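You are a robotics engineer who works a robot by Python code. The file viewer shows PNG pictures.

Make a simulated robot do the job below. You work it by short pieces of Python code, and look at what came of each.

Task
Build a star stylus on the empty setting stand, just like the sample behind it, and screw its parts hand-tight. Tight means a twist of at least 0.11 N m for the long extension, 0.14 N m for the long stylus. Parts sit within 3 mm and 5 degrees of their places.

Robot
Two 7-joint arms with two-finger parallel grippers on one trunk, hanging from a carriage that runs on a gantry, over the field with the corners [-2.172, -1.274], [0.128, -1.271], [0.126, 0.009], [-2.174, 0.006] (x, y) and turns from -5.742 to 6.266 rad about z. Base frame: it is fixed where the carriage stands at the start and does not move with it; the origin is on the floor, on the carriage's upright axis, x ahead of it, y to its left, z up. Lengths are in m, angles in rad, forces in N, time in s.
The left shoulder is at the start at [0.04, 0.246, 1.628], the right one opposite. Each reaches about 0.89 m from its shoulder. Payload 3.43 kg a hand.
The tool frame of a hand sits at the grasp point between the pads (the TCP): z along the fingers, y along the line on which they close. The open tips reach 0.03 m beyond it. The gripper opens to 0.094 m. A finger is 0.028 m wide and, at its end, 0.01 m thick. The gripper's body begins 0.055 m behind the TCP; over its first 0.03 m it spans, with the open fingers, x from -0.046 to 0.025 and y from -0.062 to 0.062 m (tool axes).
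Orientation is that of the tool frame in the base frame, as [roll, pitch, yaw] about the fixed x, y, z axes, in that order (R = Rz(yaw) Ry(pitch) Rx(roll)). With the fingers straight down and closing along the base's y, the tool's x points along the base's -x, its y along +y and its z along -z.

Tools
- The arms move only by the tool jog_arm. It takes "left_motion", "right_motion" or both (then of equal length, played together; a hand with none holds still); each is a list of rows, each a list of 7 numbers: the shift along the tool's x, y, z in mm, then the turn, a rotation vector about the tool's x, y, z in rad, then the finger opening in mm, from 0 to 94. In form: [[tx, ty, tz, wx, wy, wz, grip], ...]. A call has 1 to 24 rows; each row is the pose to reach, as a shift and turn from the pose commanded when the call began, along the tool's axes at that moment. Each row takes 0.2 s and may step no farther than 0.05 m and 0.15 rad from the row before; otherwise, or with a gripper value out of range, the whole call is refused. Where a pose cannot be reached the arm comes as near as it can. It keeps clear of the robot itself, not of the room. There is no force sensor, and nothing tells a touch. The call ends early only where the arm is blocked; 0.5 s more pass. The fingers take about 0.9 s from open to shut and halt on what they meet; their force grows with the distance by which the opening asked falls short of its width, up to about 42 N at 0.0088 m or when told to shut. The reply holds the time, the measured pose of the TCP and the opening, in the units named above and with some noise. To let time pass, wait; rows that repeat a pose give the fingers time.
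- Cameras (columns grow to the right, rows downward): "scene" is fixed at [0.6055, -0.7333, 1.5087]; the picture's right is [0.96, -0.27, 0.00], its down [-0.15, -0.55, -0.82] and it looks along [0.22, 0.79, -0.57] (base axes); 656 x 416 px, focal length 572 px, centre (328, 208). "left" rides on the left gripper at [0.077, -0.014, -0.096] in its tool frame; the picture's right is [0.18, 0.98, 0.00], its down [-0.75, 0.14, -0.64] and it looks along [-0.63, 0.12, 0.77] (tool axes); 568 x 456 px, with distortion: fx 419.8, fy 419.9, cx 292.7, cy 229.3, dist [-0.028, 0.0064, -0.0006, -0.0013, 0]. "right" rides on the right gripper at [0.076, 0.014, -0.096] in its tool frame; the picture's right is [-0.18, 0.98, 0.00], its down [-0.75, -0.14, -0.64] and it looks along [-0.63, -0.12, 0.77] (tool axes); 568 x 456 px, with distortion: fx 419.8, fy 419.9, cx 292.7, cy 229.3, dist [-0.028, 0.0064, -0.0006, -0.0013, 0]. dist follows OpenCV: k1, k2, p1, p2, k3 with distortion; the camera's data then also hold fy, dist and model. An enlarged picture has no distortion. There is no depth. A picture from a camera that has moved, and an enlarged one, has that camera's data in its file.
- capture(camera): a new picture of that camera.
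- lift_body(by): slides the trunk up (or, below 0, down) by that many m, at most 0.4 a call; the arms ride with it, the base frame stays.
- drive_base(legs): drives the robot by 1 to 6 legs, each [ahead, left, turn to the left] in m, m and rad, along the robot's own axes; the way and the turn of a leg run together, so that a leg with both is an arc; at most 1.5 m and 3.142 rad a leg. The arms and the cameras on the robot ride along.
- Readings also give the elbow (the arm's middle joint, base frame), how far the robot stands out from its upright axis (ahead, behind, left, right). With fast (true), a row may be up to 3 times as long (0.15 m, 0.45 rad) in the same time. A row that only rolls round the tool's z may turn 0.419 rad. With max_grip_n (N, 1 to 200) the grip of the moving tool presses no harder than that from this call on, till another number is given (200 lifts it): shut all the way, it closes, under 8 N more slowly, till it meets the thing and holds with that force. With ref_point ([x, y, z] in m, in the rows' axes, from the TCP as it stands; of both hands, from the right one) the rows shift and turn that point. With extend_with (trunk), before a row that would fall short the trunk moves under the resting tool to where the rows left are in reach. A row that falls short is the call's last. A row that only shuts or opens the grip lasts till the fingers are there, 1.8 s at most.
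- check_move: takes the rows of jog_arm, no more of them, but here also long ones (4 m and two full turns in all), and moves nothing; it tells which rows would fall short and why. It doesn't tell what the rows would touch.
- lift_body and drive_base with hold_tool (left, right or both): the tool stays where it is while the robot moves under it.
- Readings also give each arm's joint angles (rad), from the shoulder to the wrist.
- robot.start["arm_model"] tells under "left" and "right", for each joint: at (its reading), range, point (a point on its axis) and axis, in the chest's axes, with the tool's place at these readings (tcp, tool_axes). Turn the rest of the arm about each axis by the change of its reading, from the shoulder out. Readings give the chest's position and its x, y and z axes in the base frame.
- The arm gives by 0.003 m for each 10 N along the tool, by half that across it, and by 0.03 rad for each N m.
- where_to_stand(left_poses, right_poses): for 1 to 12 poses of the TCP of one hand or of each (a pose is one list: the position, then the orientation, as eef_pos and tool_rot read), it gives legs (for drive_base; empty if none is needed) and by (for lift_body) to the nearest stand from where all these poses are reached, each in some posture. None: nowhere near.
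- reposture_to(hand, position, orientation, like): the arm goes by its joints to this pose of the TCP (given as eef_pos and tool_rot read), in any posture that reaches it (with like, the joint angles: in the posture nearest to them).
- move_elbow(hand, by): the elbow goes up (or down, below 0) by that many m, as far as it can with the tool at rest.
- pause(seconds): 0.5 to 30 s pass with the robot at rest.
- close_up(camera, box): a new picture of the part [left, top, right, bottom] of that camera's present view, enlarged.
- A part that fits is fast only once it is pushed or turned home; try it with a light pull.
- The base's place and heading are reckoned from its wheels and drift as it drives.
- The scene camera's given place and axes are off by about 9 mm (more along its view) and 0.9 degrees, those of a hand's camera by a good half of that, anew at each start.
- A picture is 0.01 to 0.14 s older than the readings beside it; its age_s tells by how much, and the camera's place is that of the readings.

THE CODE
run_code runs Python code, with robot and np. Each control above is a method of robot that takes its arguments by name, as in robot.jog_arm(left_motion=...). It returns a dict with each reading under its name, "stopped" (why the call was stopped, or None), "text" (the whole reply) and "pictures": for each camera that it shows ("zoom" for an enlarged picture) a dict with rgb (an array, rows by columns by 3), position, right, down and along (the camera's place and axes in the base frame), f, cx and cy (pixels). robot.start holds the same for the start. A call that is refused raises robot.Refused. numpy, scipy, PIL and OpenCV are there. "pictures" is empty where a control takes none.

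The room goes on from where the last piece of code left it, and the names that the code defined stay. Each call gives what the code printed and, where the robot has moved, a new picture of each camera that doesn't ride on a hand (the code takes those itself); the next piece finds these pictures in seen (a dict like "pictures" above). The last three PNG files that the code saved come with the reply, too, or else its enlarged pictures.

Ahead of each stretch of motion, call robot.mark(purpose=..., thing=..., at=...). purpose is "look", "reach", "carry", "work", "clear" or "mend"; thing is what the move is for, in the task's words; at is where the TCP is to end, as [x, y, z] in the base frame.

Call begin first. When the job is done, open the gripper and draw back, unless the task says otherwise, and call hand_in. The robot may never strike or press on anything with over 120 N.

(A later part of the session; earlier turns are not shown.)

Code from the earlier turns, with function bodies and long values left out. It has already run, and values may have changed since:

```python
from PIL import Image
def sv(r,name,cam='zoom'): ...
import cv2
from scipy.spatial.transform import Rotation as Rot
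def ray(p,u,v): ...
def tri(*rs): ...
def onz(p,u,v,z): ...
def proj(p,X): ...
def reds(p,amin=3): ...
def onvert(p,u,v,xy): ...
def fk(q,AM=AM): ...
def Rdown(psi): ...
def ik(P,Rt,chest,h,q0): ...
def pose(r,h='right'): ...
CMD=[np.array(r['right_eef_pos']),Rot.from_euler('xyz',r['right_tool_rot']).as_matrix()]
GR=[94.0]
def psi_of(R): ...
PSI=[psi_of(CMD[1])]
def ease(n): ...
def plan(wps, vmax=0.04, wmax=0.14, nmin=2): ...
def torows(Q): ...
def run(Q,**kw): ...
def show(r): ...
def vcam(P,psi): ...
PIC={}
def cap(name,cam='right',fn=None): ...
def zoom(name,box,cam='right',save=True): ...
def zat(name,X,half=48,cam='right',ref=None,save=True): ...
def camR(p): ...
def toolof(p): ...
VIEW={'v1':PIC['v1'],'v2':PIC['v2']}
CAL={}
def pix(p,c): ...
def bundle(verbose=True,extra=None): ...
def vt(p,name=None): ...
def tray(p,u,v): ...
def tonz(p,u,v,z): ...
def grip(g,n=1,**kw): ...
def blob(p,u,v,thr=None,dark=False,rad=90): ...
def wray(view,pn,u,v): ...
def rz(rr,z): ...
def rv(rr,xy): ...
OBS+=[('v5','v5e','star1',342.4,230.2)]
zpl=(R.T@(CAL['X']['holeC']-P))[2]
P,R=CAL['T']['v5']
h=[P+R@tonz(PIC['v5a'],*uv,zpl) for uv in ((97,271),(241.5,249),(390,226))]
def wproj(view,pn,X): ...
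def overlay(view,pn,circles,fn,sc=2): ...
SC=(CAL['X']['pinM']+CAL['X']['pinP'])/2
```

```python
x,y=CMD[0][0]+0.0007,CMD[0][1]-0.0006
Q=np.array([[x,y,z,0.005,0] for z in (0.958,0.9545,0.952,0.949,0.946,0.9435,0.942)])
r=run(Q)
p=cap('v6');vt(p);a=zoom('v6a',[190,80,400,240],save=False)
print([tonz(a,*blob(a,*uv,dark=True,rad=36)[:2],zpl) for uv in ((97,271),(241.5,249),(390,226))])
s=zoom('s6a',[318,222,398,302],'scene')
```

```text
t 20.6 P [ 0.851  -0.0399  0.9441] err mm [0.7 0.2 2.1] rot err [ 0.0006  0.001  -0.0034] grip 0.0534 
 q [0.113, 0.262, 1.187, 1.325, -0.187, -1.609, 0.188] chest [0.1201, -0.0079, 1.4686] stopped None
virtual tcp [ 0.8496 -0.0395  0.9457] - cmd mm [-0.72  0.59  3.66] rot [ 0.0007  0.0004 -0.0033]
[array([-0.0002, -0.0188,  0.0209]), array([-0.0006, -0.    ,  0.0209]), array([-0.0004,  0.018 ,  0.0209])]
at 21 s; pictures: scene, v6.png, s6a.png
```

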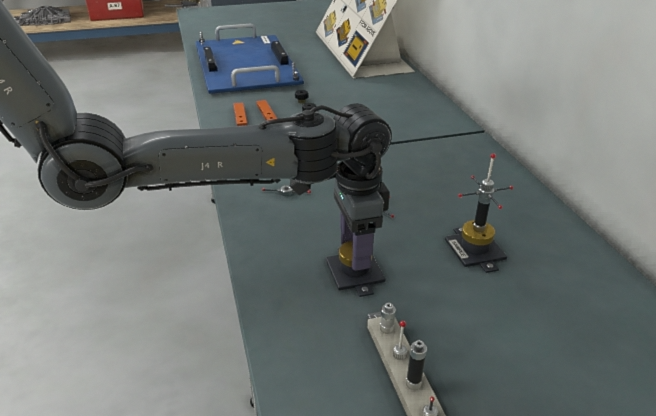

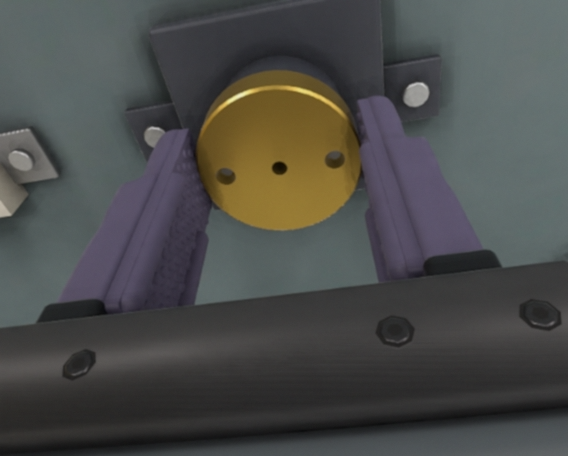

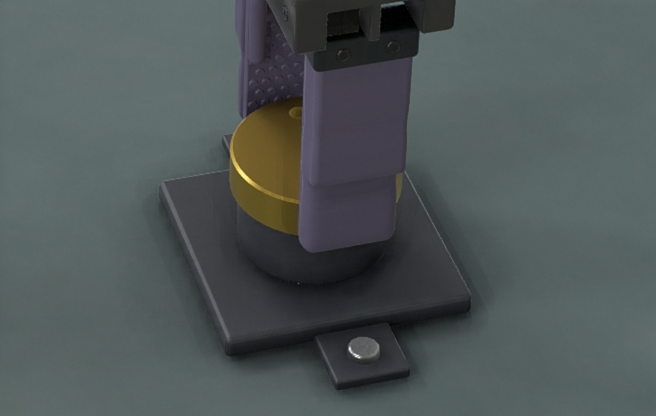

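```python
b=zoom('v6c',[368,56,463,132],save=False);c_=zoom('v6d',[0,122,95,198],save=False);d=zoom('v6e',[110,98,205,174],save=False)
print(blob(b,284,226))
OBS+=[('v6','v6c','boltP',*blob(b,284,226)[:2])]
Image.fromarray(np.hstack([b['rgb'],c_['rgb'],d['rgb']])).save('gg.png')
e=zoom('v6f',[205,140,355,200])
overlay('scene','s6a',[([*SC[:2],0.921],0.027),([*SC[:2],0.910],0.027),([*SC[:2],0.890],0.024),([*CAL['X']['pinP'][:2],0.922],0.00325)],'o.png')
```

```text
(287.2, 229.5, (129.79507446289062, 155.9464569091797))
at 21 s; pictures: gg.png, v6f.png, o.png
```

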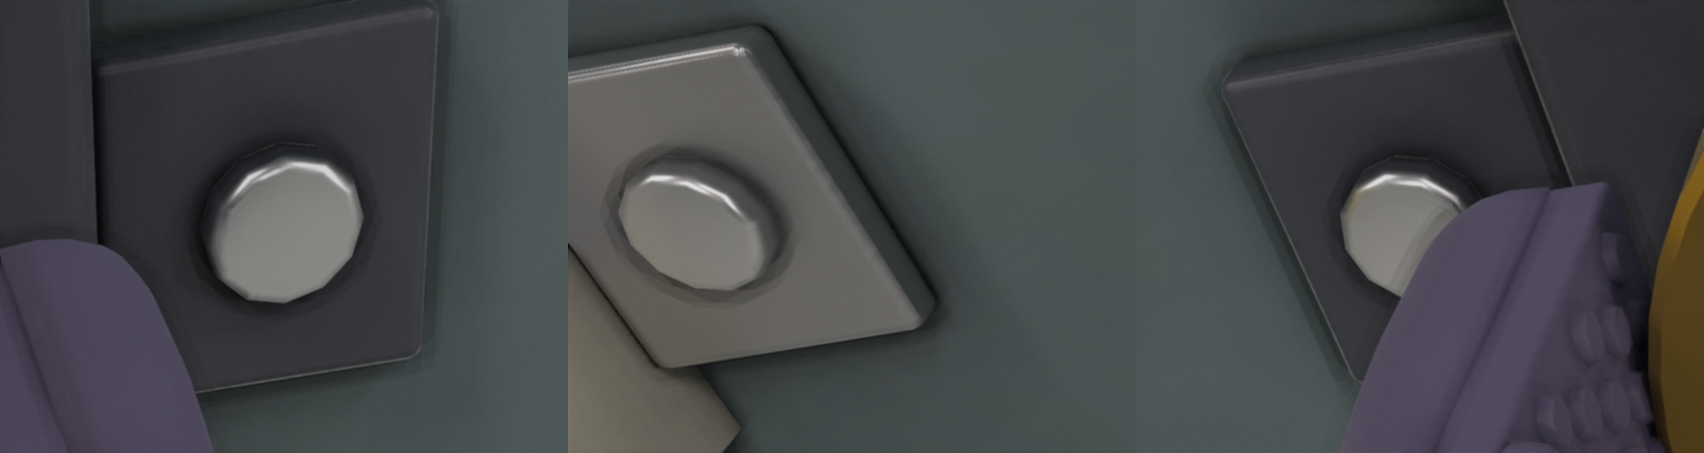

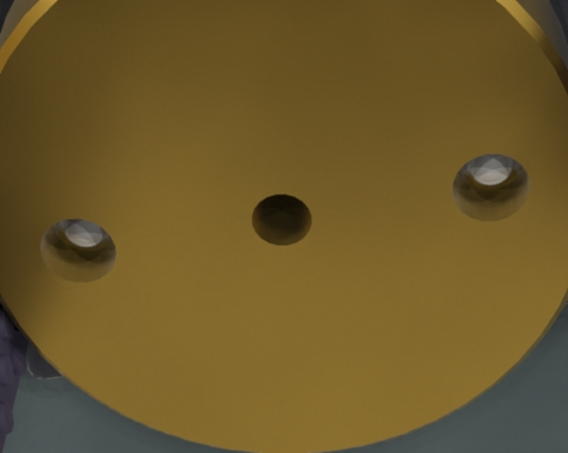

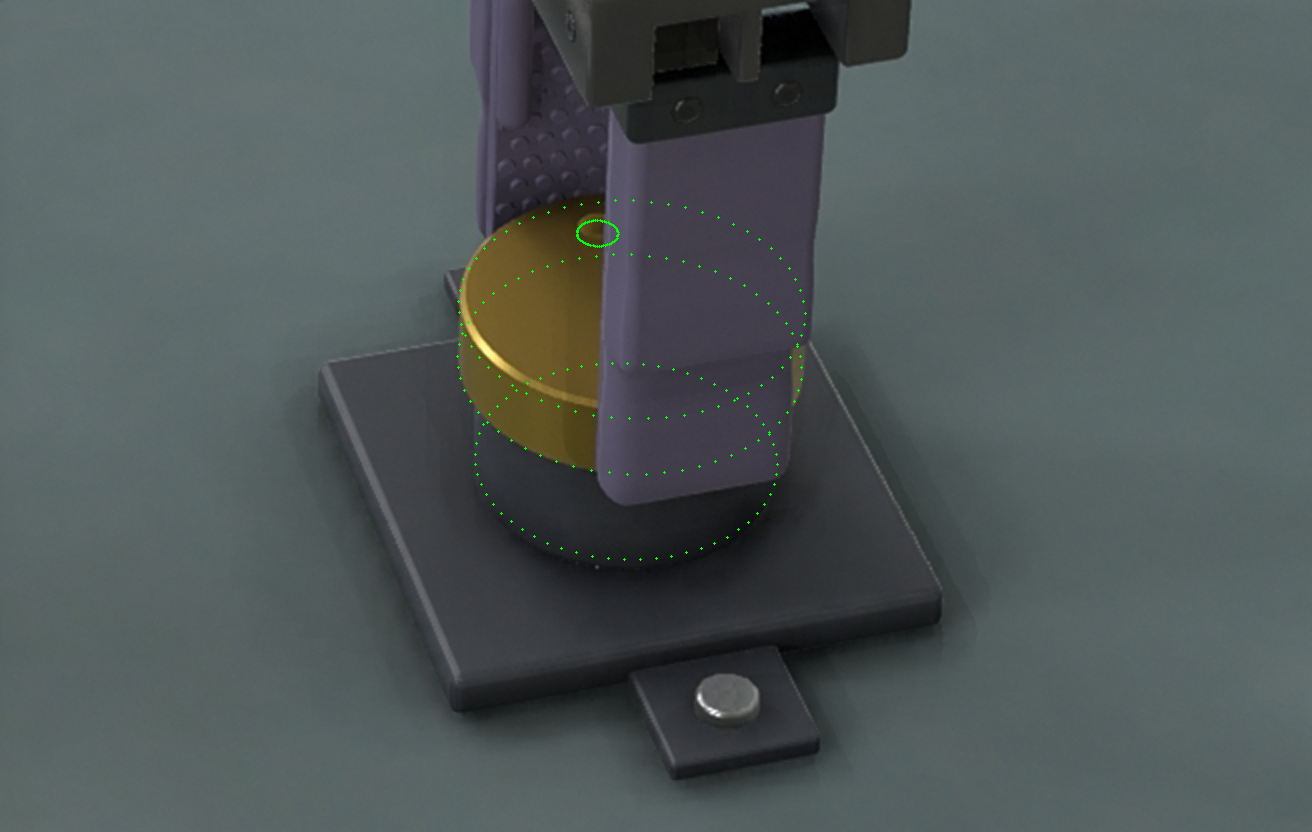

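```python
for n,uv in dict(exttop=(366,202),shoulder=(363,219),ball=(298,120),shorttop=(239,43)).items():
    rr=wray('scene','Z7',*uv);o,d=rr;print(n,o+d*(0.8515-o[0])/d[0])
for n,uv,y in (('ext',(366,202),-0.295),('shoulder',(363,219),-0.295),('ball',(298,120),-0.245)): print(n,rv(wray('scene','Z7',*uv),(0.8515,y)))
robot.mark(purpose='clear',thing='adapter plate (gold disc)',at=[0.8503,-0.04,0.985])
x,y=CMD[0][:2]
r=run(np.array([[x,y,0.9435,0.005,70]]*3))
print(r['right_grip_width'])
if r['right_grip_width']>0.064:
    robot.mark(purpose='reach',thing='long extension',at=[0.8515,-0.295,0.965])
    r=run(plan([[x,y-0.003,0.985,0.06,70],[0.851,-0.15,1.03,0.75,56],[0.8515,-0.296,1.022,1.57,44]],vmax=0.035))
p=cap('v7');vt(p)
s=zoom('s7a',[322,228,392,298],'scene')
```

```text
exttop [ 0.8515 -0.2916  0.9733]
shoulder [ 0.8515 -0.2912  0.9656]
ball [ 0.8515 -0.2405  0.9561]
shorttop [ 0.8515 -0.1894  0.9413]
ext [ 0.8501 -0.2942  0.9765]
shoulder [ 0.8499 -0.2942  0.9692]
ball [ 0.8497 -0.2442  0.9602]
t 21.5 P [ 0.8507 -0.0418  0.944 ] err mm [ 0.4 -1.7  0.5] rot err [ 0.0006  0.001  -0.0034] grip 0.07 
 q [0.112, 0.262, 1.185, 1.323, -0.187, -1.607, 0.188] chest [0.1225, -0.0075, 1.4681] stopped None
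0.07
clock: 23.0
left_eef_pos: [0.2289, 0.5602, 1.0008]
left_tool_rot: [3.141, 0.0, -1.938]
left_grip_width: 0.0939
left_joint angles: [0.469, -0.122, -0.223, 1.194, -0.051, -1.679, 0.304]
left_elbow: [0.0149, 0.2682, 1.1826]
right_eef_pos: [0.8524, -0.0536, 1.0022]
right_tool_rot: [3.135, -0.002, -2.988]
right_grip_width: 0.0675
right_joint angles: [0.143, 0.262, 1.26, 1.471, -0.271, -1.772, 0.042]
right_elbow: [0.4934, -0.0491, 1.155]
right hand out of reach, approached as far as the arm can: row 5 (row 5: the arm would meet the robot's body; short by 0.018 m and 0.105 rad)
right joints allow a turn about the tool's z of: [4.189, 0.0]
trunk travel left (down, up): [-0.621, 0.16]
robot x, y, heading: [0.1243, -0.0072, 1.205]
stands out: [0.617, 0.094, 0.31, 0.752]
chest position: [0.1224, -0.0076, 1.4682]
chest axes: [[0.3595, 0.9332, 0.0], [-0.9332, 0.3595, 0.0], [0.0, 0.0, 1.0]]
t 23.0 P [ 0.8524 -0.0536  1.0022] err mm [  0.9 242.4 -19.8] rot err [ 0.003   0.0069 -1.4164] grip 0.0675 
 q [0.143, 0.262, 1.26, 1.471, -0.271, -1.772, 0.042] chest [0.1224, -0.0076, 1.4682] stopped None
virtual tcp [ 0.8497 -0.0547  1.0016] - cmd mm [ -1.8  241.3  -20.43] rot [ 0.002   0.0075 -1.4143]
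at 23 s; pictures: scene, v7.png, s7a.png
```

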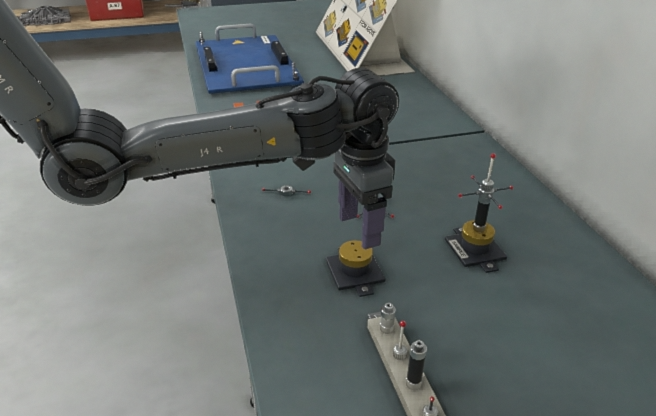

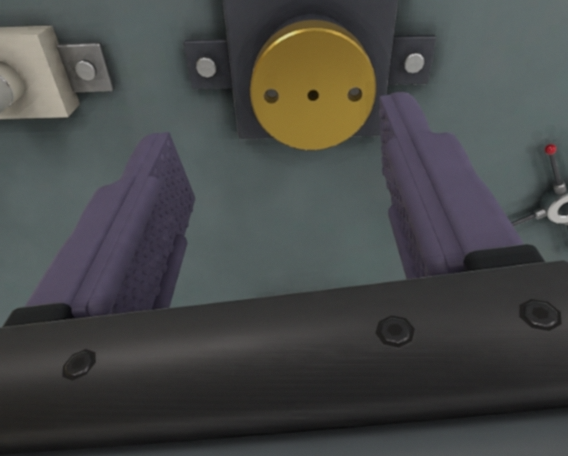

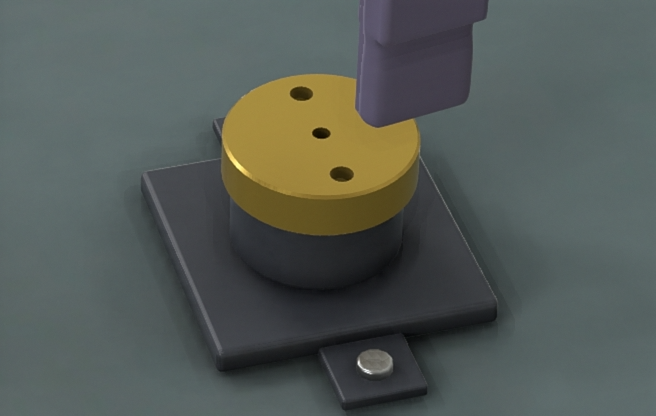

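```python
a=zoom('v7a',[255,50,375,146],save=False);b=zoom('v7b',[158,30,253,106],save=False);c_=zoom('v7c',[367,24,462,100],save=False);d=zoom('v7d',[38,32,133,108],save=False);e=zoom('v7e',[473,130,568,240],save=False)
Image.fromarray(np.vstack([np.hstack([a['rgb'],d['rgb']]),np.hstack([e['rgb'],c_['rgb']])])).save('gg.png')
print(blob(b,284,226),blob(c_,284,226),reds(e))
s=PIC['s7a'];print([blob(s,*uv,dark=True,rad=16) for uv in((301,93),(321,133),(341,174))])
for dz in (-0.12,-0.10,-0.08):
    ch=np.array([0.122,-0.0076,1.628+dz]);q=np.array([0.143,0.262,1.26,1.471,-0.271,-1.772,0.042]);print('dz',dz)
    for P in ([0.85,-0.04,0.99],[0.85,-0.04,1.04],[0.85,-0.04,1.06],[0.851,-0.295,1.02],[0.851,-0.295,0.965],[0.851,-0.245,0.928]):
        q,e_,el=ik(P,Rdown(0),ch,1.203,q);print('  ',np.round(q,2),round(e_*1000,1),np.round(el,2))
```

```text
(287.8, 223.3, (104.27782440185547, 119.38121795654297)) (281.5, 233.5, (100.4111557006836, 121.25374603271484)) [(414.59, 79.25, 1545.5)]
[(300.8, 93.4, (13.16234016418457, 21.692188262939453)), (320.7, 132.9, (10.26032829284668, 17.15475845336914)), (341.1, 173.9, (13.959202766418457, 22.529708862304688))]
dz -0.12
   [ 0.11  0.25  1.19  1.35 -0.17 -1.63  0.18] 0.0 [ 0.49 -0.06  1.19]
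   [ 0.13  0.25  1.2   1.48 -0.18 -1.77  0.16] 0.0 [ 0.49 -0.05  1.19]
   [ 0.14  0.26  1.2   1.53 -0.18 -1.82  0.16] 0.0 [ 0.49 -0.05  1.19]
   [-0.05  0.46  1.73  1.17 -0.31 -1.63 -0.2 ] 0.0 [ 0.53 -0.14  1.22]
   [-0.08  0.48  1.69  0.98 -0.28 -1.46 -0.2 ] 0.0 [ 0.53 -0.15  1.22]
   [-0.04  0.44  1.57  0.95 -0.23 -1.38 -0.15] 0.0 [ 0.52 -0.13  1.21]
dz -0.1
   [ 0.11  0.26  1.18  1.29 -0.16 -1.57  0.17] 0.0 [ 0.49 -0.06  1.21]
   [ 0.12  0.25  1.19  1.43 -0.17 -1.71  0.16] 0.0 [ 0.49 -0.05  1.21]
   [ 0.13  0.25  1.2   1.48 -0.17 -1.77  0.16] 0.0 [ 0.49 -0.05  1.21]
   [-0.06  0.47  1.72  1.1  -0.31 -1.57 -0.19] 0.0 [ 0.53 -0.15  1.24]
   [-0.1   0.5   1.68  0.9  -0.27 -1.4  -0.2 ] 0.0 [ 0.53 -0.16  1.25]
   [-0.05  0.46  1.56  0.85 -0.21 -1.31 -0.15] 0.0 [ 0.53 -0.14  1.24]
dz -0.08
   [ 0.1   0.27  1.17  1.22 -0.15 -1.51  0.17] 0.0 [ 0.49 -0.06  1.23]
   [ 0.12  0.25  1.19  1.38 -0.16 -1.66  0.16] 0.0 [ 0.49 -0.05  1.23]
   [ 0.12  0.25  1.19  1.43 -0.16 -1.71  0.16] 0.0 [ 0.49 -0.05  1.23]
   [-0.08  0.47  1.7   1.04 -0.31 -1.51 -0.18] 0.0 [ 0.53 -0.15  1.26]
   [-0.11  0.52  1.66  0.8  -0.25 -1.32 -0.2 ] 0.0 [ 0.54 -0.16  1.27]
   [-0.05  0.5   1.54  0.74 -0.19 -1.23 -0.16] 0.0 [ 0.54 -0.14  1.27]
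at 23 s; pictures: gg.png
```

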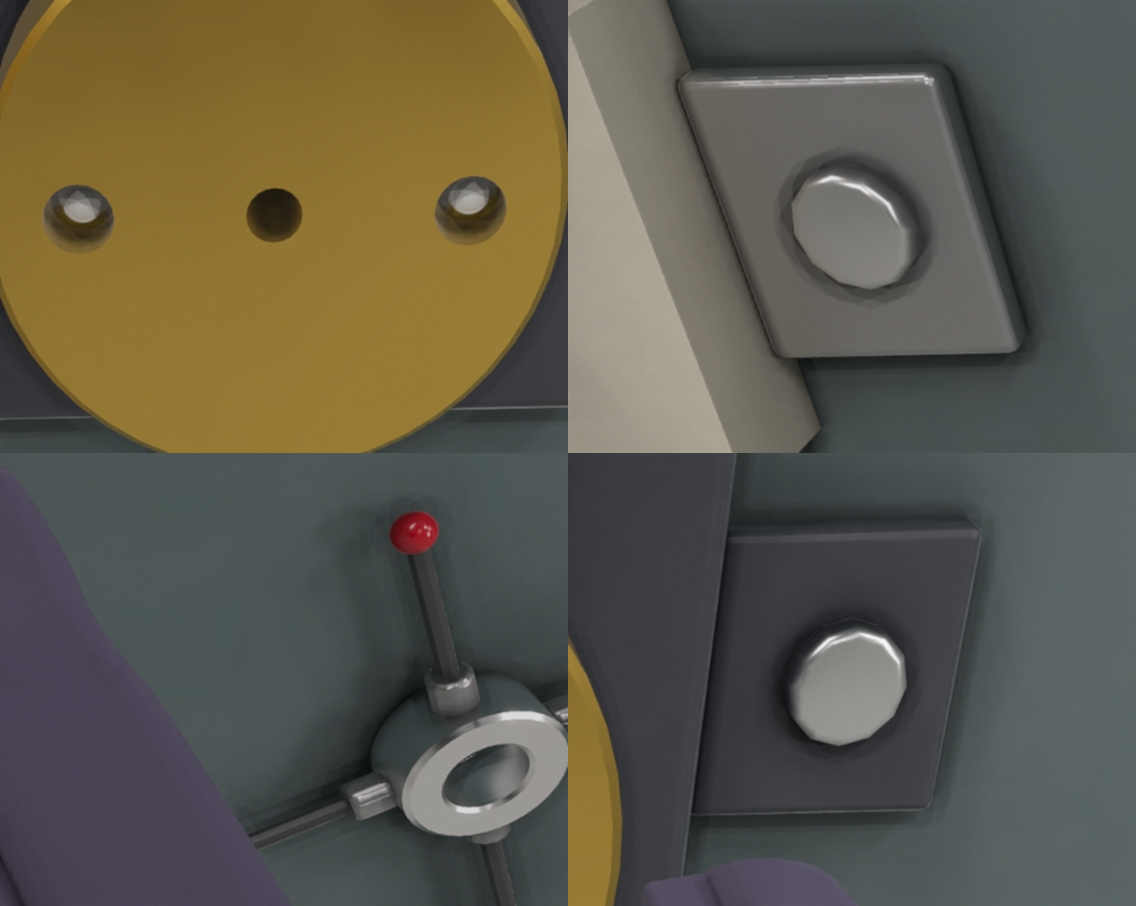

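```python
OBS=[o for o in OBS if o[0]!='v6']
OBS+=[('v7','v7a','mA',78.5,218.5),('v7','v7a','mC',274,215),('v7','v7a','mB',470.5,210.7),('v7','v7b','boltM',288,224.5),('v7','v7c','boltP',281,234.5),('v7','v7d','rbolt',851-568,233),('v7','v7e','star0',414.6,79.5),
      ('scene','s7a','mB',300.8,93.4),('scene','s7a','mC',320.7,132.9),('scene','s7a','mA',341.1,173.9)]
VIEW['v7']=PIC['v7'];bundle(False)
r=robot.lift_body(by=0.08,hold_tool='right');print(r['text'])
p=robot.capture(camera='right')['pictures']['right']
P,R=pose(r);P2,R2=toolof(p);print(P,P2)
def resync(r,p):
    P,R=pose(r);P2,R2=toolof(p);CMD[0]=(P+P2)/2;CMD[1]=Rot.from_matrix([R,R2]).mean().as_matrix()
    a=psi_of(CMD[1]);PSI[0]=a
resync(r,p);GR[0]=67.5
Q=plan([[0.851,-0.15,1.028,0.75,56],[0.8505,-0.295,1.022,1.57,44]],vmax=0.035)
print(robot.check_move(right_motion=torows(Q))['text'])
```

```text
cost 27.327004977554868 mount [-0.0061  0.0022  0.0005 -0.0047  0.0095 -0.0083] sd [0.0004 0.0003 0.0007 0.002  0.002  0.0017] 
scene [ 0.0106  0.007  -0.0027 -0.0014 -0.0015 -0.0054] fp [0.0004 0.0007]
v1 [-0.0003 -0.0003  0.0004 -0.     -0.0002 -0.0004]
v2 [-0.0001 -0.0006 -0.0002  0.0001 -0.0001 -0.0008]
v3 [-0.0002 -0.0001 -0.0001 -0.      0.      0.    ]
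v5 [-0.0001  0.0005 -0.0007  0.0001  0.0001  0.0008]
v7 [ 0.0007  0.0005  0.0005 -0.0001 -0.0003  0.0003]
boltM [ 0.8507 -0.0923  0.8855] [0.3 0.3 0.5]
boltP [0.8503 0.0119 0.8856] [0.4 0.3 0.5]
holeA [ 0.9276 -0.1236  0.8928] [0.3 0.4 0.5]
holeB [ 0.9632 -0.1174  0.8928] [0.4 0.4 0.5]
holeC [ 0.9454 -0.1205  0.8928] [0.4 0.4 0.5]
mA [ 0.8507 -0.0585  0.923 ] [0.4 0.3 0.6]
mB [ 0.8506 -0.0225  0.9232] [0.4 0.3 0.7]
mC [ 0.8507 -0.0405  0.9232] [0.4 0.3 0.6]
pinM [ 0.8506 -0.058   0.9197] [0.3 0.3 0.5]
pinP [ 0.8505 -0.0221  0.9198] [0.3 0.3 0.5]
rbolt [ 0.8509 -0.1535  0.8856] [0.4 0.5 0.5]
rcornL [ 0.8312 -0.1657  0.895 ] [0.4 0.5 0.6]
star0 [0.8999 0.0994 0.8861] [0.6 0.7 0.8]
star1 [0.9628 0.0835 0.8861] [0.8 0.7 0.8]
star2 [0.978  0.1468 0.8861] [0.8 0.7 0.8]
star3 [0.9149 0.1624 0.8861] [0.7 0.8 0.8]
clock: 24.8
left_eef_pos: [0.2283, 0.5591, 1.0806]
left_tool_rot: [3.141, 0.0, -1.938]
left_grip_width: 0.0939
left_joint angles: [0.469, -0.122, -0.225, 1.201, -0.044, -1.686, 0.298]
left_elbow: [0.0136, 0.2672, 1.2621]
right_eef_pos: [0.8523, -0.0535, 1.0024]
right_tool_rot: [3.137, -0.002, -2.988]
right_grip_width: 0.0675
right_joint angles: [0.096, 0.284, 1.23, 1.25, -0.337, -1.55, 0.14]
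right_elbow: [0.4944, -0.0664, 1.2328]
trunk travel left (down, up): [-0.701, 0.08]
robot x, y, heading: [0.1243, -0.0072, 1.205]
stands out: [0.617, 0.094, 0.31, 0.753]
chest position: [0.1213, -0.0074, 1.5461]
chest axes: [[0.3595, 0.9332, 0.0], [-0.9332, 0.3595, 0.0], [0.0, 0.0, 1.0]]
[ 0.8523 -0.0535  1.0024] [ 0.8496 -0.0546  1.0018]
every row is in reach
at 25 s; pictures: scene
```

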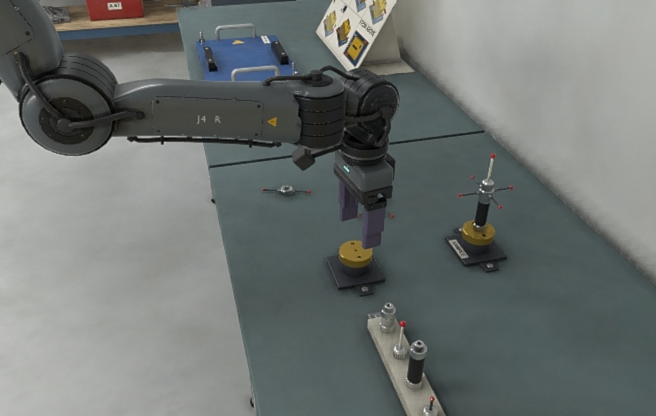

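```python
robot.mark(purpose='reach',thing='long extension',at=[0.851,-0.295,0.965])
r=run(Q)
p=cap('v8');vt(p)
a=zoom('v8a',[215,90,365,330])
s=zoom('s8a',[375,325,475,416],'scene')
```

```text
t 28.0 P [ 0.8514 -0.2945  1.0226] err mm [0.9 0.5 0.6] rot err [-0.003  -0.0026  0.0096] grip 0.0442 
 q [-0.255, 0.599, 1.672, 0.841, -1.025, -1.344, -1.018] chest [0.1214, -0.0074, 1.5462] stopped None
virtual tcp [ 0.8502 -0.2943  1.0224] - cmd mm [-0.33  0.69  0.44] rot [-0.0056 -0.0044  0.0094]
at 28 s; pictures: scene, v8.png, v8a.png, s8a.png
```

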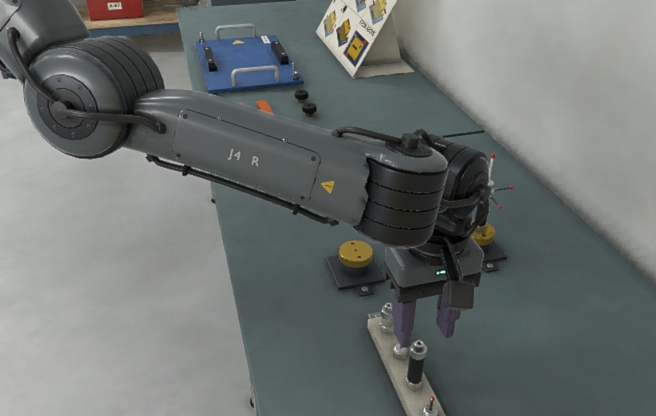

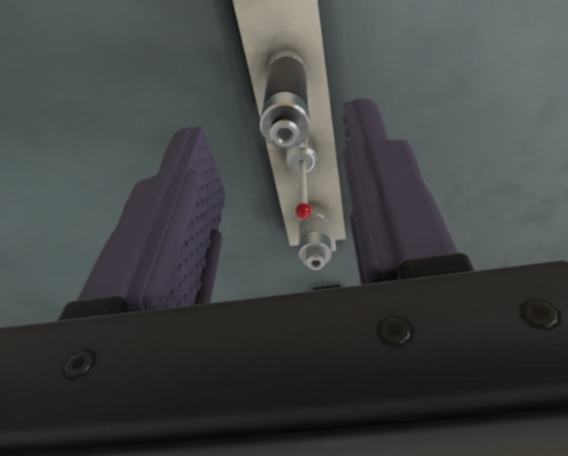

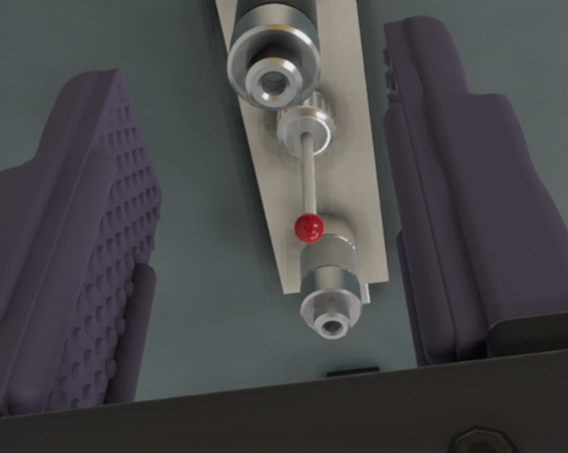

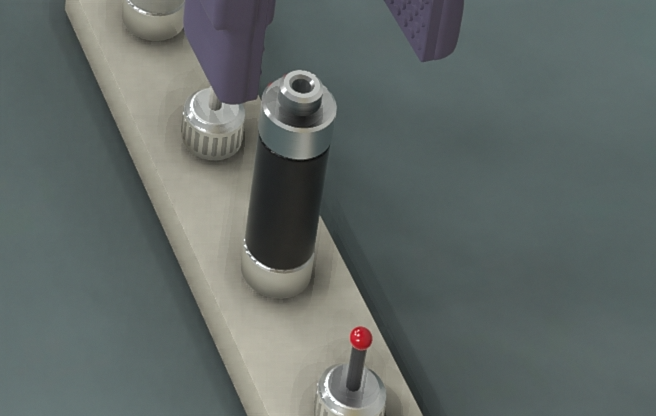

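```python
a=zoom('v8b',[238,85,333,161],save=False);b=zoom('v8c',[262,196,357,272],save=False);c_=zoom('v8d',[238,30,333,106],save=False);d=zoom('v8e',[255,130,350,206],save=False)
Image.fromarray(np.vstack([np.hstack([a['rgb'],b['rgb']]),np.hstack([c_['rgb'],d['rgb']])])).save('gg.png')
print(reds(b),reds(PIC['s2a']))
s=zoom('s8b',[385,333,455,402],'scene')
```

```text
[(247.69, 88.49, 7011.5)] [(477.18, 241.72, 1948.0)]
at 28 s; pictures: gg.png, s8b.png
```

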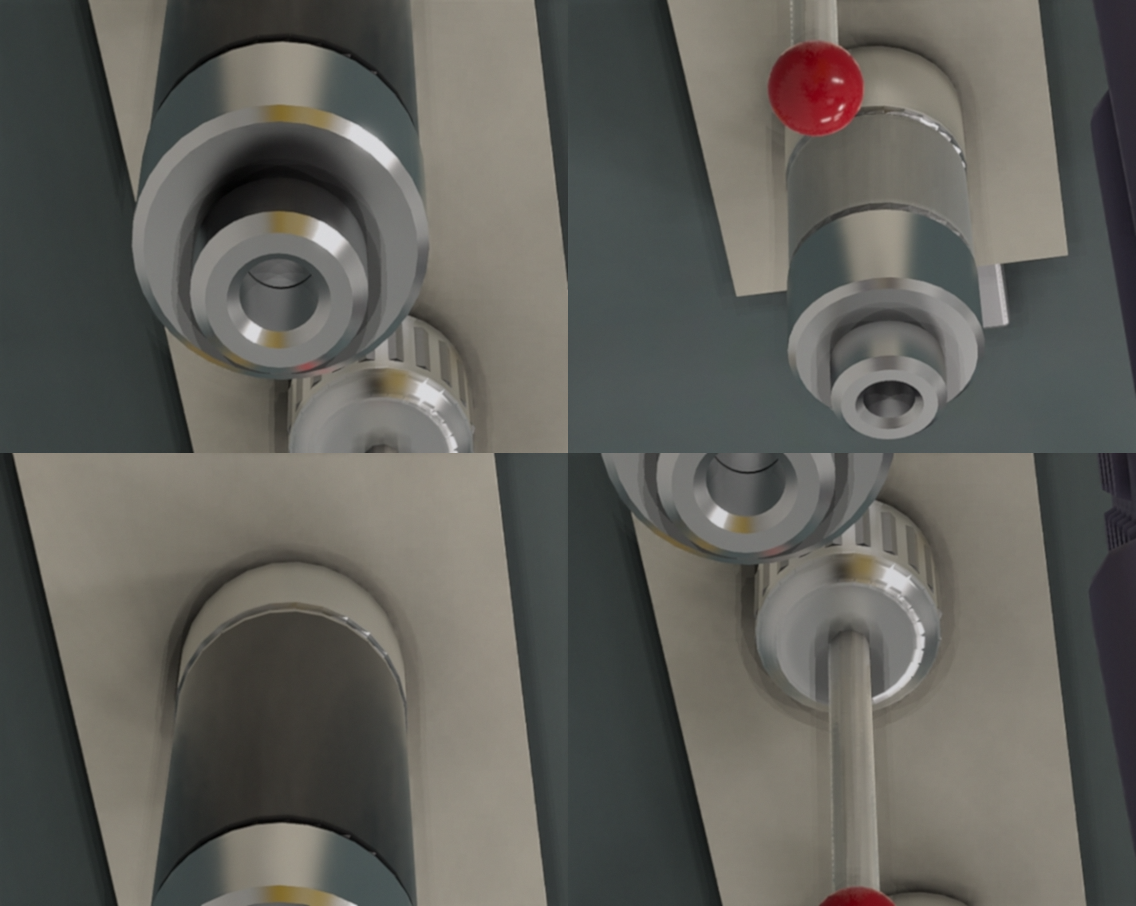

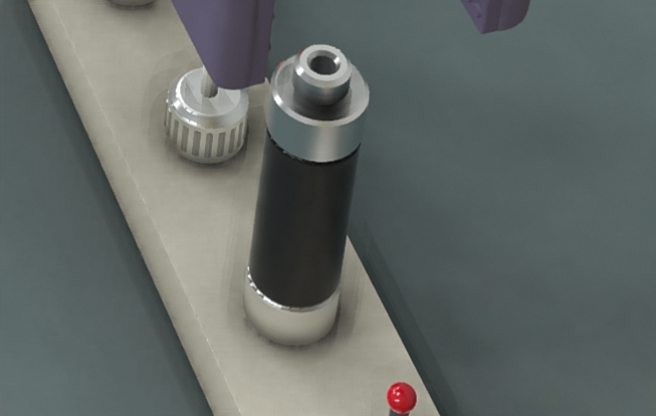

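```python
OBS+=[('v8','v8b','exttop',279,300),('v8','v8c','styball',247.7,88.5),('v8','v8c','shorttop',888.5-568,403.5),('v8','v8c','rcornL',737-568,296),
      ('scene','s8b','exttop',322.5,63.5),('scene','s2a','styball',477.2,241.7),('scene','s2a','shorttop',360,83.5)]
VIEW['v8']=PIC['v8'];bundle(False)
E=CAL['X']['exttop']
print('shoulder',rv(wray('v8','v8b',281,246),E),'foot front',rz(wray('v8','v8d',293,562-453),0.895))
overlay('scene','s8b',[(E,0.005),([*E[:2],E[2]-0.008],0.009),([*E[:2],0.895],0.010)],'o.png')
overlay('v8','v8b',[(E,0.005),([*E[:2],E[2]-0.008],0.009),([*E[:2],E[2]-0.009],0.010)],'o2.png')
overlay('v8','v8d',[([*E[:2],0.895],0.010)],'o3.png')
```

```text
cost 1613.622180109677 mount [-0.0073 -0.0087  0.0126 -0.0299  0.0824 -0.0051] sd [0.0004 0.0002 0.0006 0.0016 0.0015 0.0014] 
scene [ 0.0053  0.0506 -0.0936  0.0453  0.0274 -0.0838] fp [-0.0005 -0.003 ]
v1 [-0.0022 -0.0046  0.001  -0.0029  0.0012 -0.0063]
v2 [-0.0003  0.0039 -0.0052  0.0065 -0.001  -0.0032]
v3 [ 0.004   0.0057 -0.0001  0.0003 -0.0001  0.0001]
v5 [ 0.0041 -0.0005  0.0022 -0.0036 -0.0004  0.0033]
v7 [ 0.005  -0.0024 -0.0006 -0.0031 -0.0037  0.0004]
v8 [-0.0106 -0.0023  0.003   0.0031  0.0094  0.0104]
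boltM [ 0.8608 -0.0888  0.8849] [0.3 0.3 0.4]
boltP [0.8579 0.0108 0.8849] [0.3 0.3 0.4]
exttop [ 0.8377 -0.3042  0.9985] [0.4 0.7 0.9]
holeA [ 0.9325 -0.1135  0.8977] [0.3 0.3 0.4]
holeB [ 0.9642 -0.1073  0.8981] [0.3 0.3 0.4]
holeC [ 0.9482 -0.1105  0.8978] [0.3 0.3 0.4]
mA [ 0.8584 -0.0591  0.9213] [0.3 0.3 0.5]
mB [ 0.858  -0.0245  0.9207] [0.4 0.3 0.6]
mC [ 0.8582 -0.042   0.9212] [0.3 0.3 0.6]
pinM [ 0.858  -0.0567  0.917 ] [0.3 0.3 0.4]
pinP [ 0.8574 -0.0232  0.917 ] [0.3 0.3 0.4]
rbolt [ 0.8625 -0.1451  0.8851] [0.3 0.3 0.4]
rcornL [ 0.8451 -0.1574  0.8931] [0.3 0.3 0.4]
shorttop [ 0.8321 -0.2344  0.9864] [0.4 0.7 0.8]
star0 [0.9036 0.0992 0.889 ] [0.5 0.8 0.8]
star1 [0.9682 0.0884 0.8891] [0.7 0.7 0.8]
star2 [0.9818 0.1479 0.8891] [0.8 0.7 0.8]
star3 [0.9173 0.16   0.8889] [0.6 0.7 0.8]
styball [ 0.8347 -0.2697  0.9925] [0.4 0.7 0.9]
shoulder [ 0.8373 -0.3042  0.9932] foot front [ 0.8325 -0.2943  0.895 ]
at 28 s; pictures: o.png, o2.png, o3.png
```

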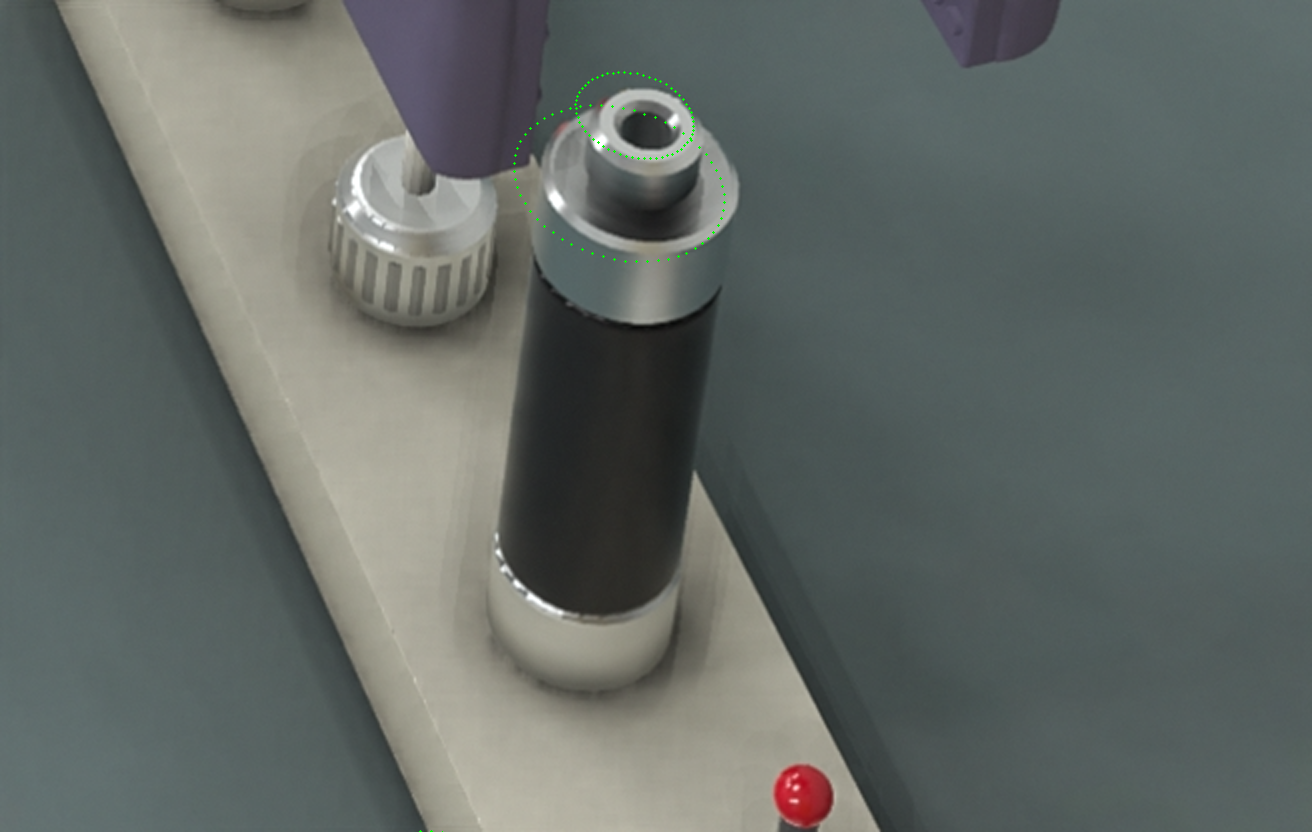

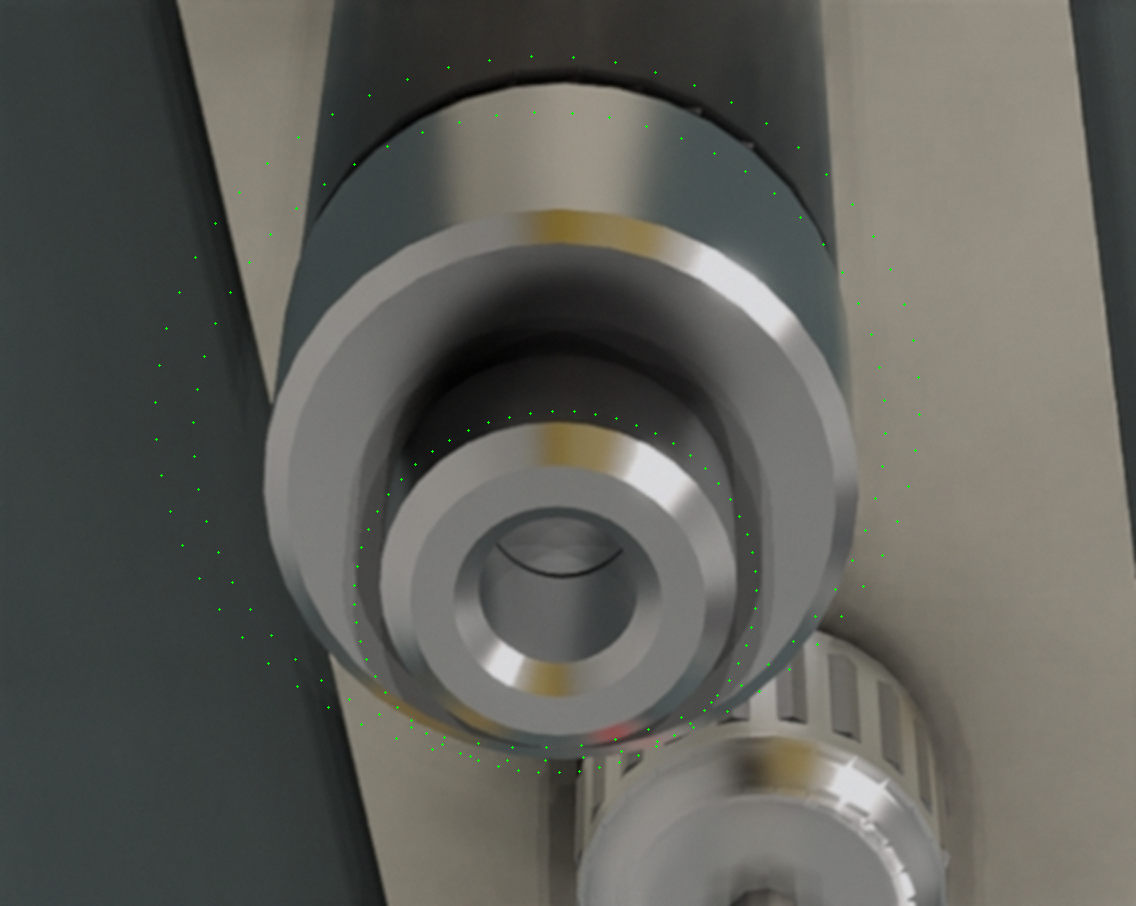

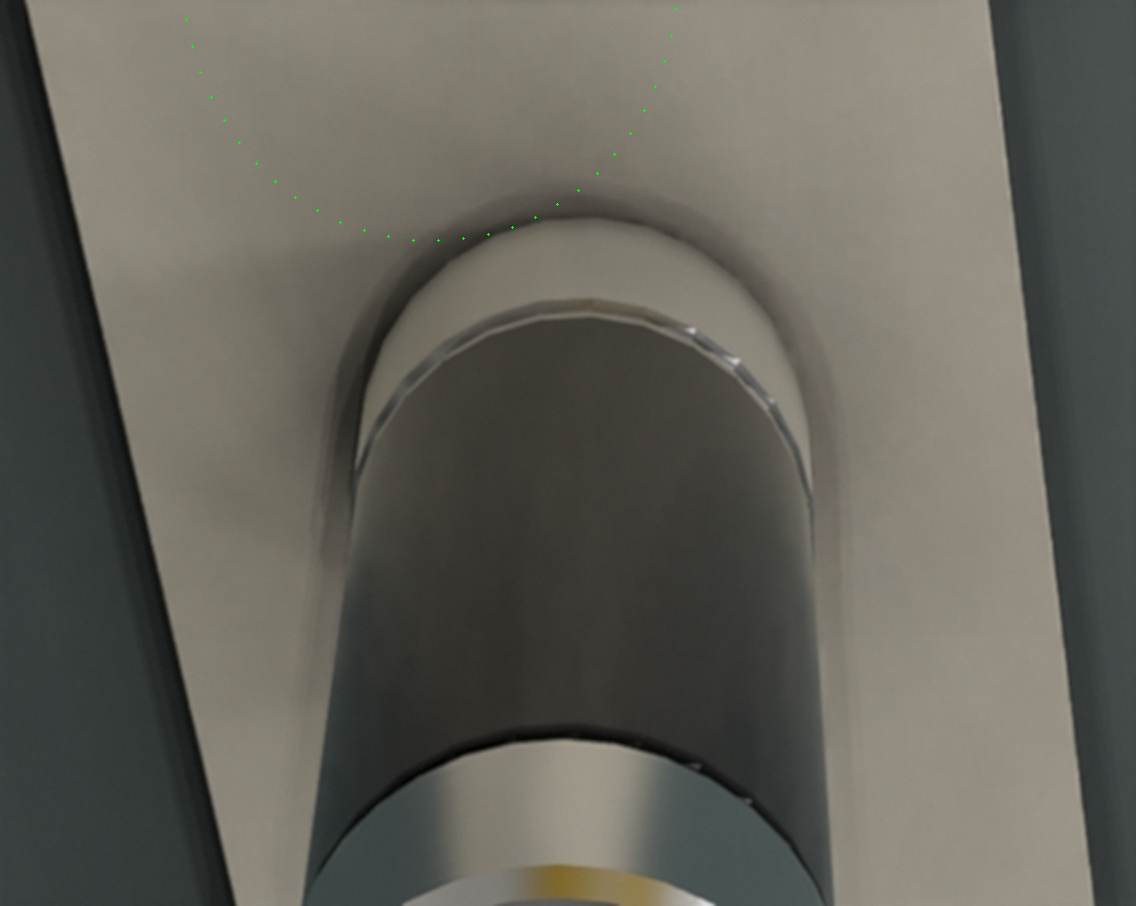

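```python
OBS=[o for o in OBS if not(o[0]=='v8' and o[2]=='rcornL')]+[('v8','v8c','rcornL',1067.5-568,255.5)]
CAL.pop('X');bundle(False)
E=CAL['X']['exttop']
print('shoulder',rv(wray('v8','v8b',281,246),E),'foot front',rz(wray('v8','v8d',293,562-453),0.895))
overlay('scene','s8b',[(E,0.005),([*E[:2],E[2]-0.008],0.009),([*E[:2],0.895],0.010)],'o.png')
overlay('v8','v8b',[(E,0.005),([*E[:2],E[2]-0.008],0.009),([*E[:2],E[2]-0.009],0.010)],'o2.png',1)
overlay('v8','v8d',[([*E[:2],0.895],0.010)],'o3.png',1)
```

```text
cost 33.52726352087757 mount [-0.0063  0.0023  0.0005 -0.0041  0.0079 -0.0067] sd [0.0004 0.0003 0.0006 0.0017 0.0016 0.0015] 
scene [ 0.0084  0.0093 -0.0045 -0.0008  0.0015 -0.0043] fp [0.0004 0.0006]
v1 [-0.0001 -0.0002  0.0005  0.0001 -0.0003 -0.0004]
v2 [-0.0004 -0.0006 -0.0002  0.0001  0.0001 -0.0009]
v3 [-0.0007 -0.0001 -0.0001 -0.      0.0001  0.    ]
v5 [-0.0002  0.0006 -0.0007  0.0002  0.0001  0.0007]
v7 [ 0.0006  0.0006  0.0004  0.0001 -0.0003  0.0001]
v8 [ 0.0008 -0.0003  0.0002 -0.0002 -0.0003 -0.0001]
boltM [ 0.8504 -0.0921  0.8857] [0.3 0.3 0.5]
boltP [0.8502 0.012  0.8857] [0.3 0.3 0.5]
exttop [ 0.8507 -0.2901  0.9716] [0.4 0.7 1.2]
holeA [ 0.927  -0.1235  0.893 ] [0.3 0.3 0.5]
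holeB [ 0.9626 -0.1174  0.8929] [0.3 0.3 0.5]
holeC [ 0.9448 -0.1204  0.893 ] [0.3 0.3 0.5]
mA [ 0.8505 -0.0583  0.9231] [0.3 0.3 0.6]
mB [ 0.8505 -0.0223  0.9232] [0.4 0.3 0.6]
mC [ 0.8505 -0.0404  0.9232] [0.3 0.3 0.6]
pinM [ 0.8504 -0.0579  0.9199] [0.3 0.3 0.5]
pinP [ 0.8503 -0.0221  0.9199] [0.3 0.3 0.5]
rbolt [ 0.8504 -0.1531  0.8858] [0.3 0.3 0.5]
rcornL [ 0.8307 -0.1652  0.8953] [0.3 0.3 0.5]
shorttop [ 0.8507 -0.1899  0.9418] [0.4 0.9 1. ]
star0 [0.9001 0.0993 0.8861] [0.5 0.7 0.8]
star1 [0.9628 0.0833 0.8861] [0.7 0.7 0.8]
star2 [0.9783 0.1465 0.8861] [0.8 0.7 0.8]
star3 [0.9153 0.1623 0.8861] [0.6 0.7 0.8]
styball [ 0.8506 -0.2403  0.9553] [0.4 0.8 1.1]
shoulder [ 0.8507 -0.2901  0.9639] foot front [ 0.8491 -0.2995  0.895 ]
at 28 s; pictures: o.png, o2.png, o3.png
```

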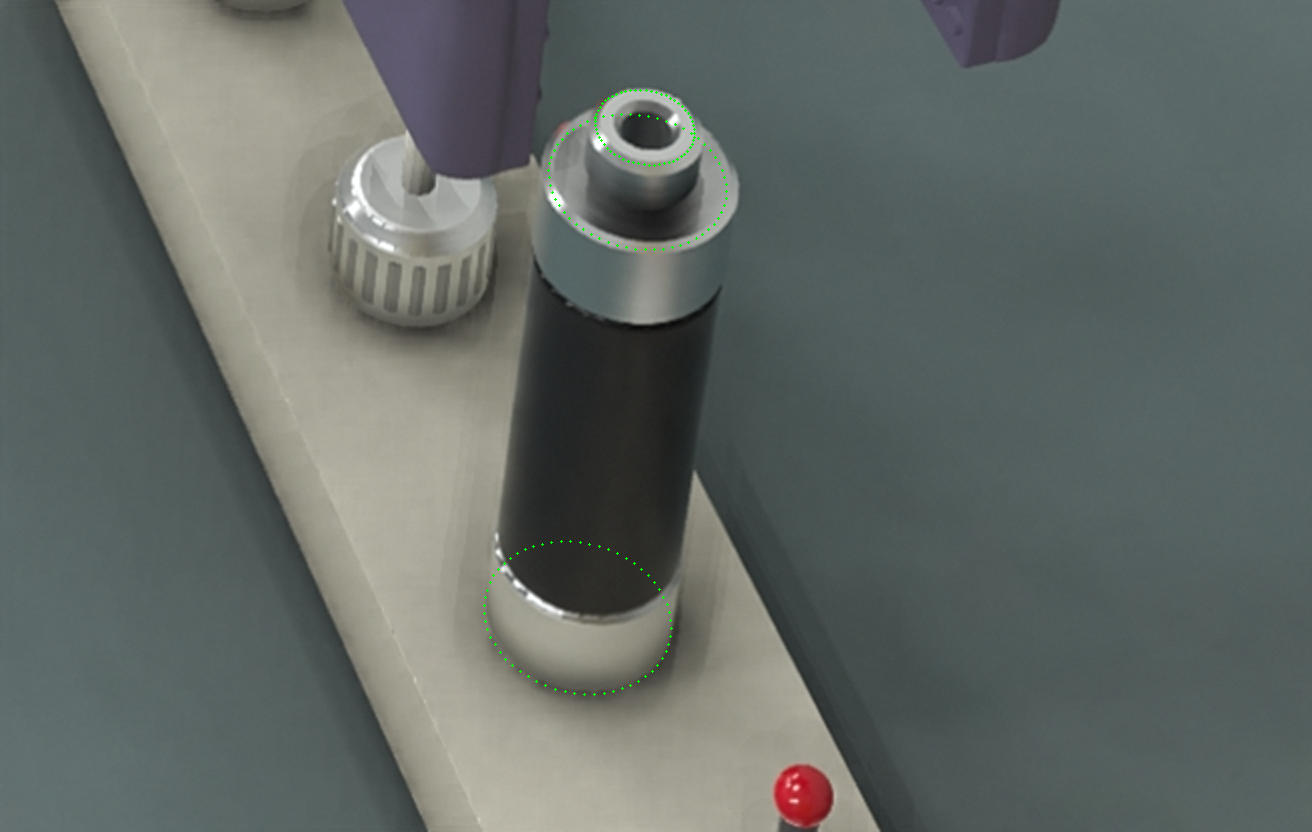

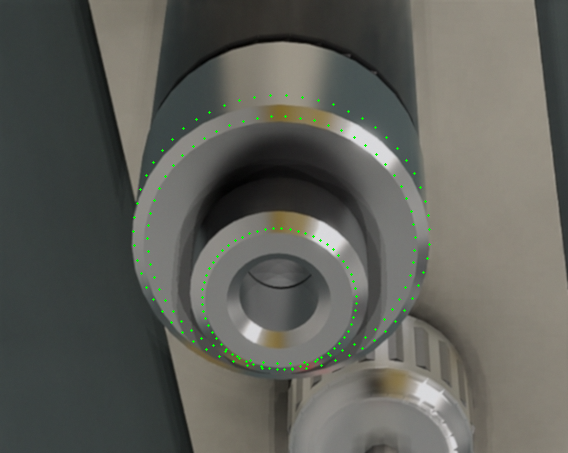

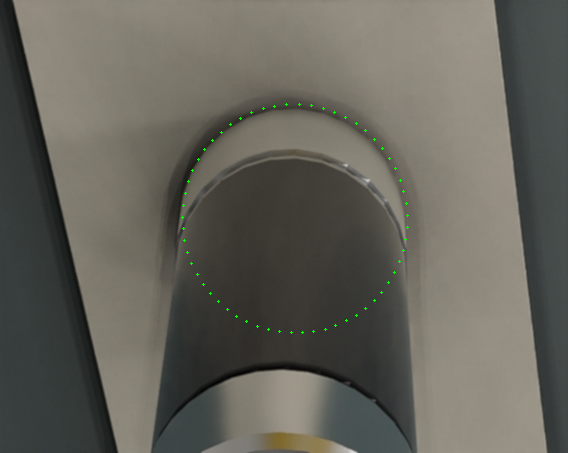

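```python
r=run(plan([[0.8503,-0.2906,1.0,1.57,40],[0.8503,-0.2906,0.960,1.57,36]],vmax=0.02))
p=cap('v9');vt(p)
a=zoom('v9a',[225,205,335,293]);b=zoom('v9b',[215,60,345,164],save=False)
s=zoom('s9a',[375,320,475,410],'scene')
```

```text
t 29.3 P [ 0.8513 -0.2893  0.9623] err mm [1.  1.3 2.3] rot err [-0.005  -0.0076  0.0026] grip 0.0361 
 q [-0.281, 0.634, 1.496, 0.627, -0.787, -1.107, -1.143] chest [0.1213, -0.0074, 1.5461] stopped None
virtual tcp [ 0.8496 -0.2901  0.9628] - cmd mm [-0.68  0.5   2.77] rot [-0.0057 -0.0071  0.0042]
at 29 s; pictures: scene, v9.png, v9a.png, s9a.png
```

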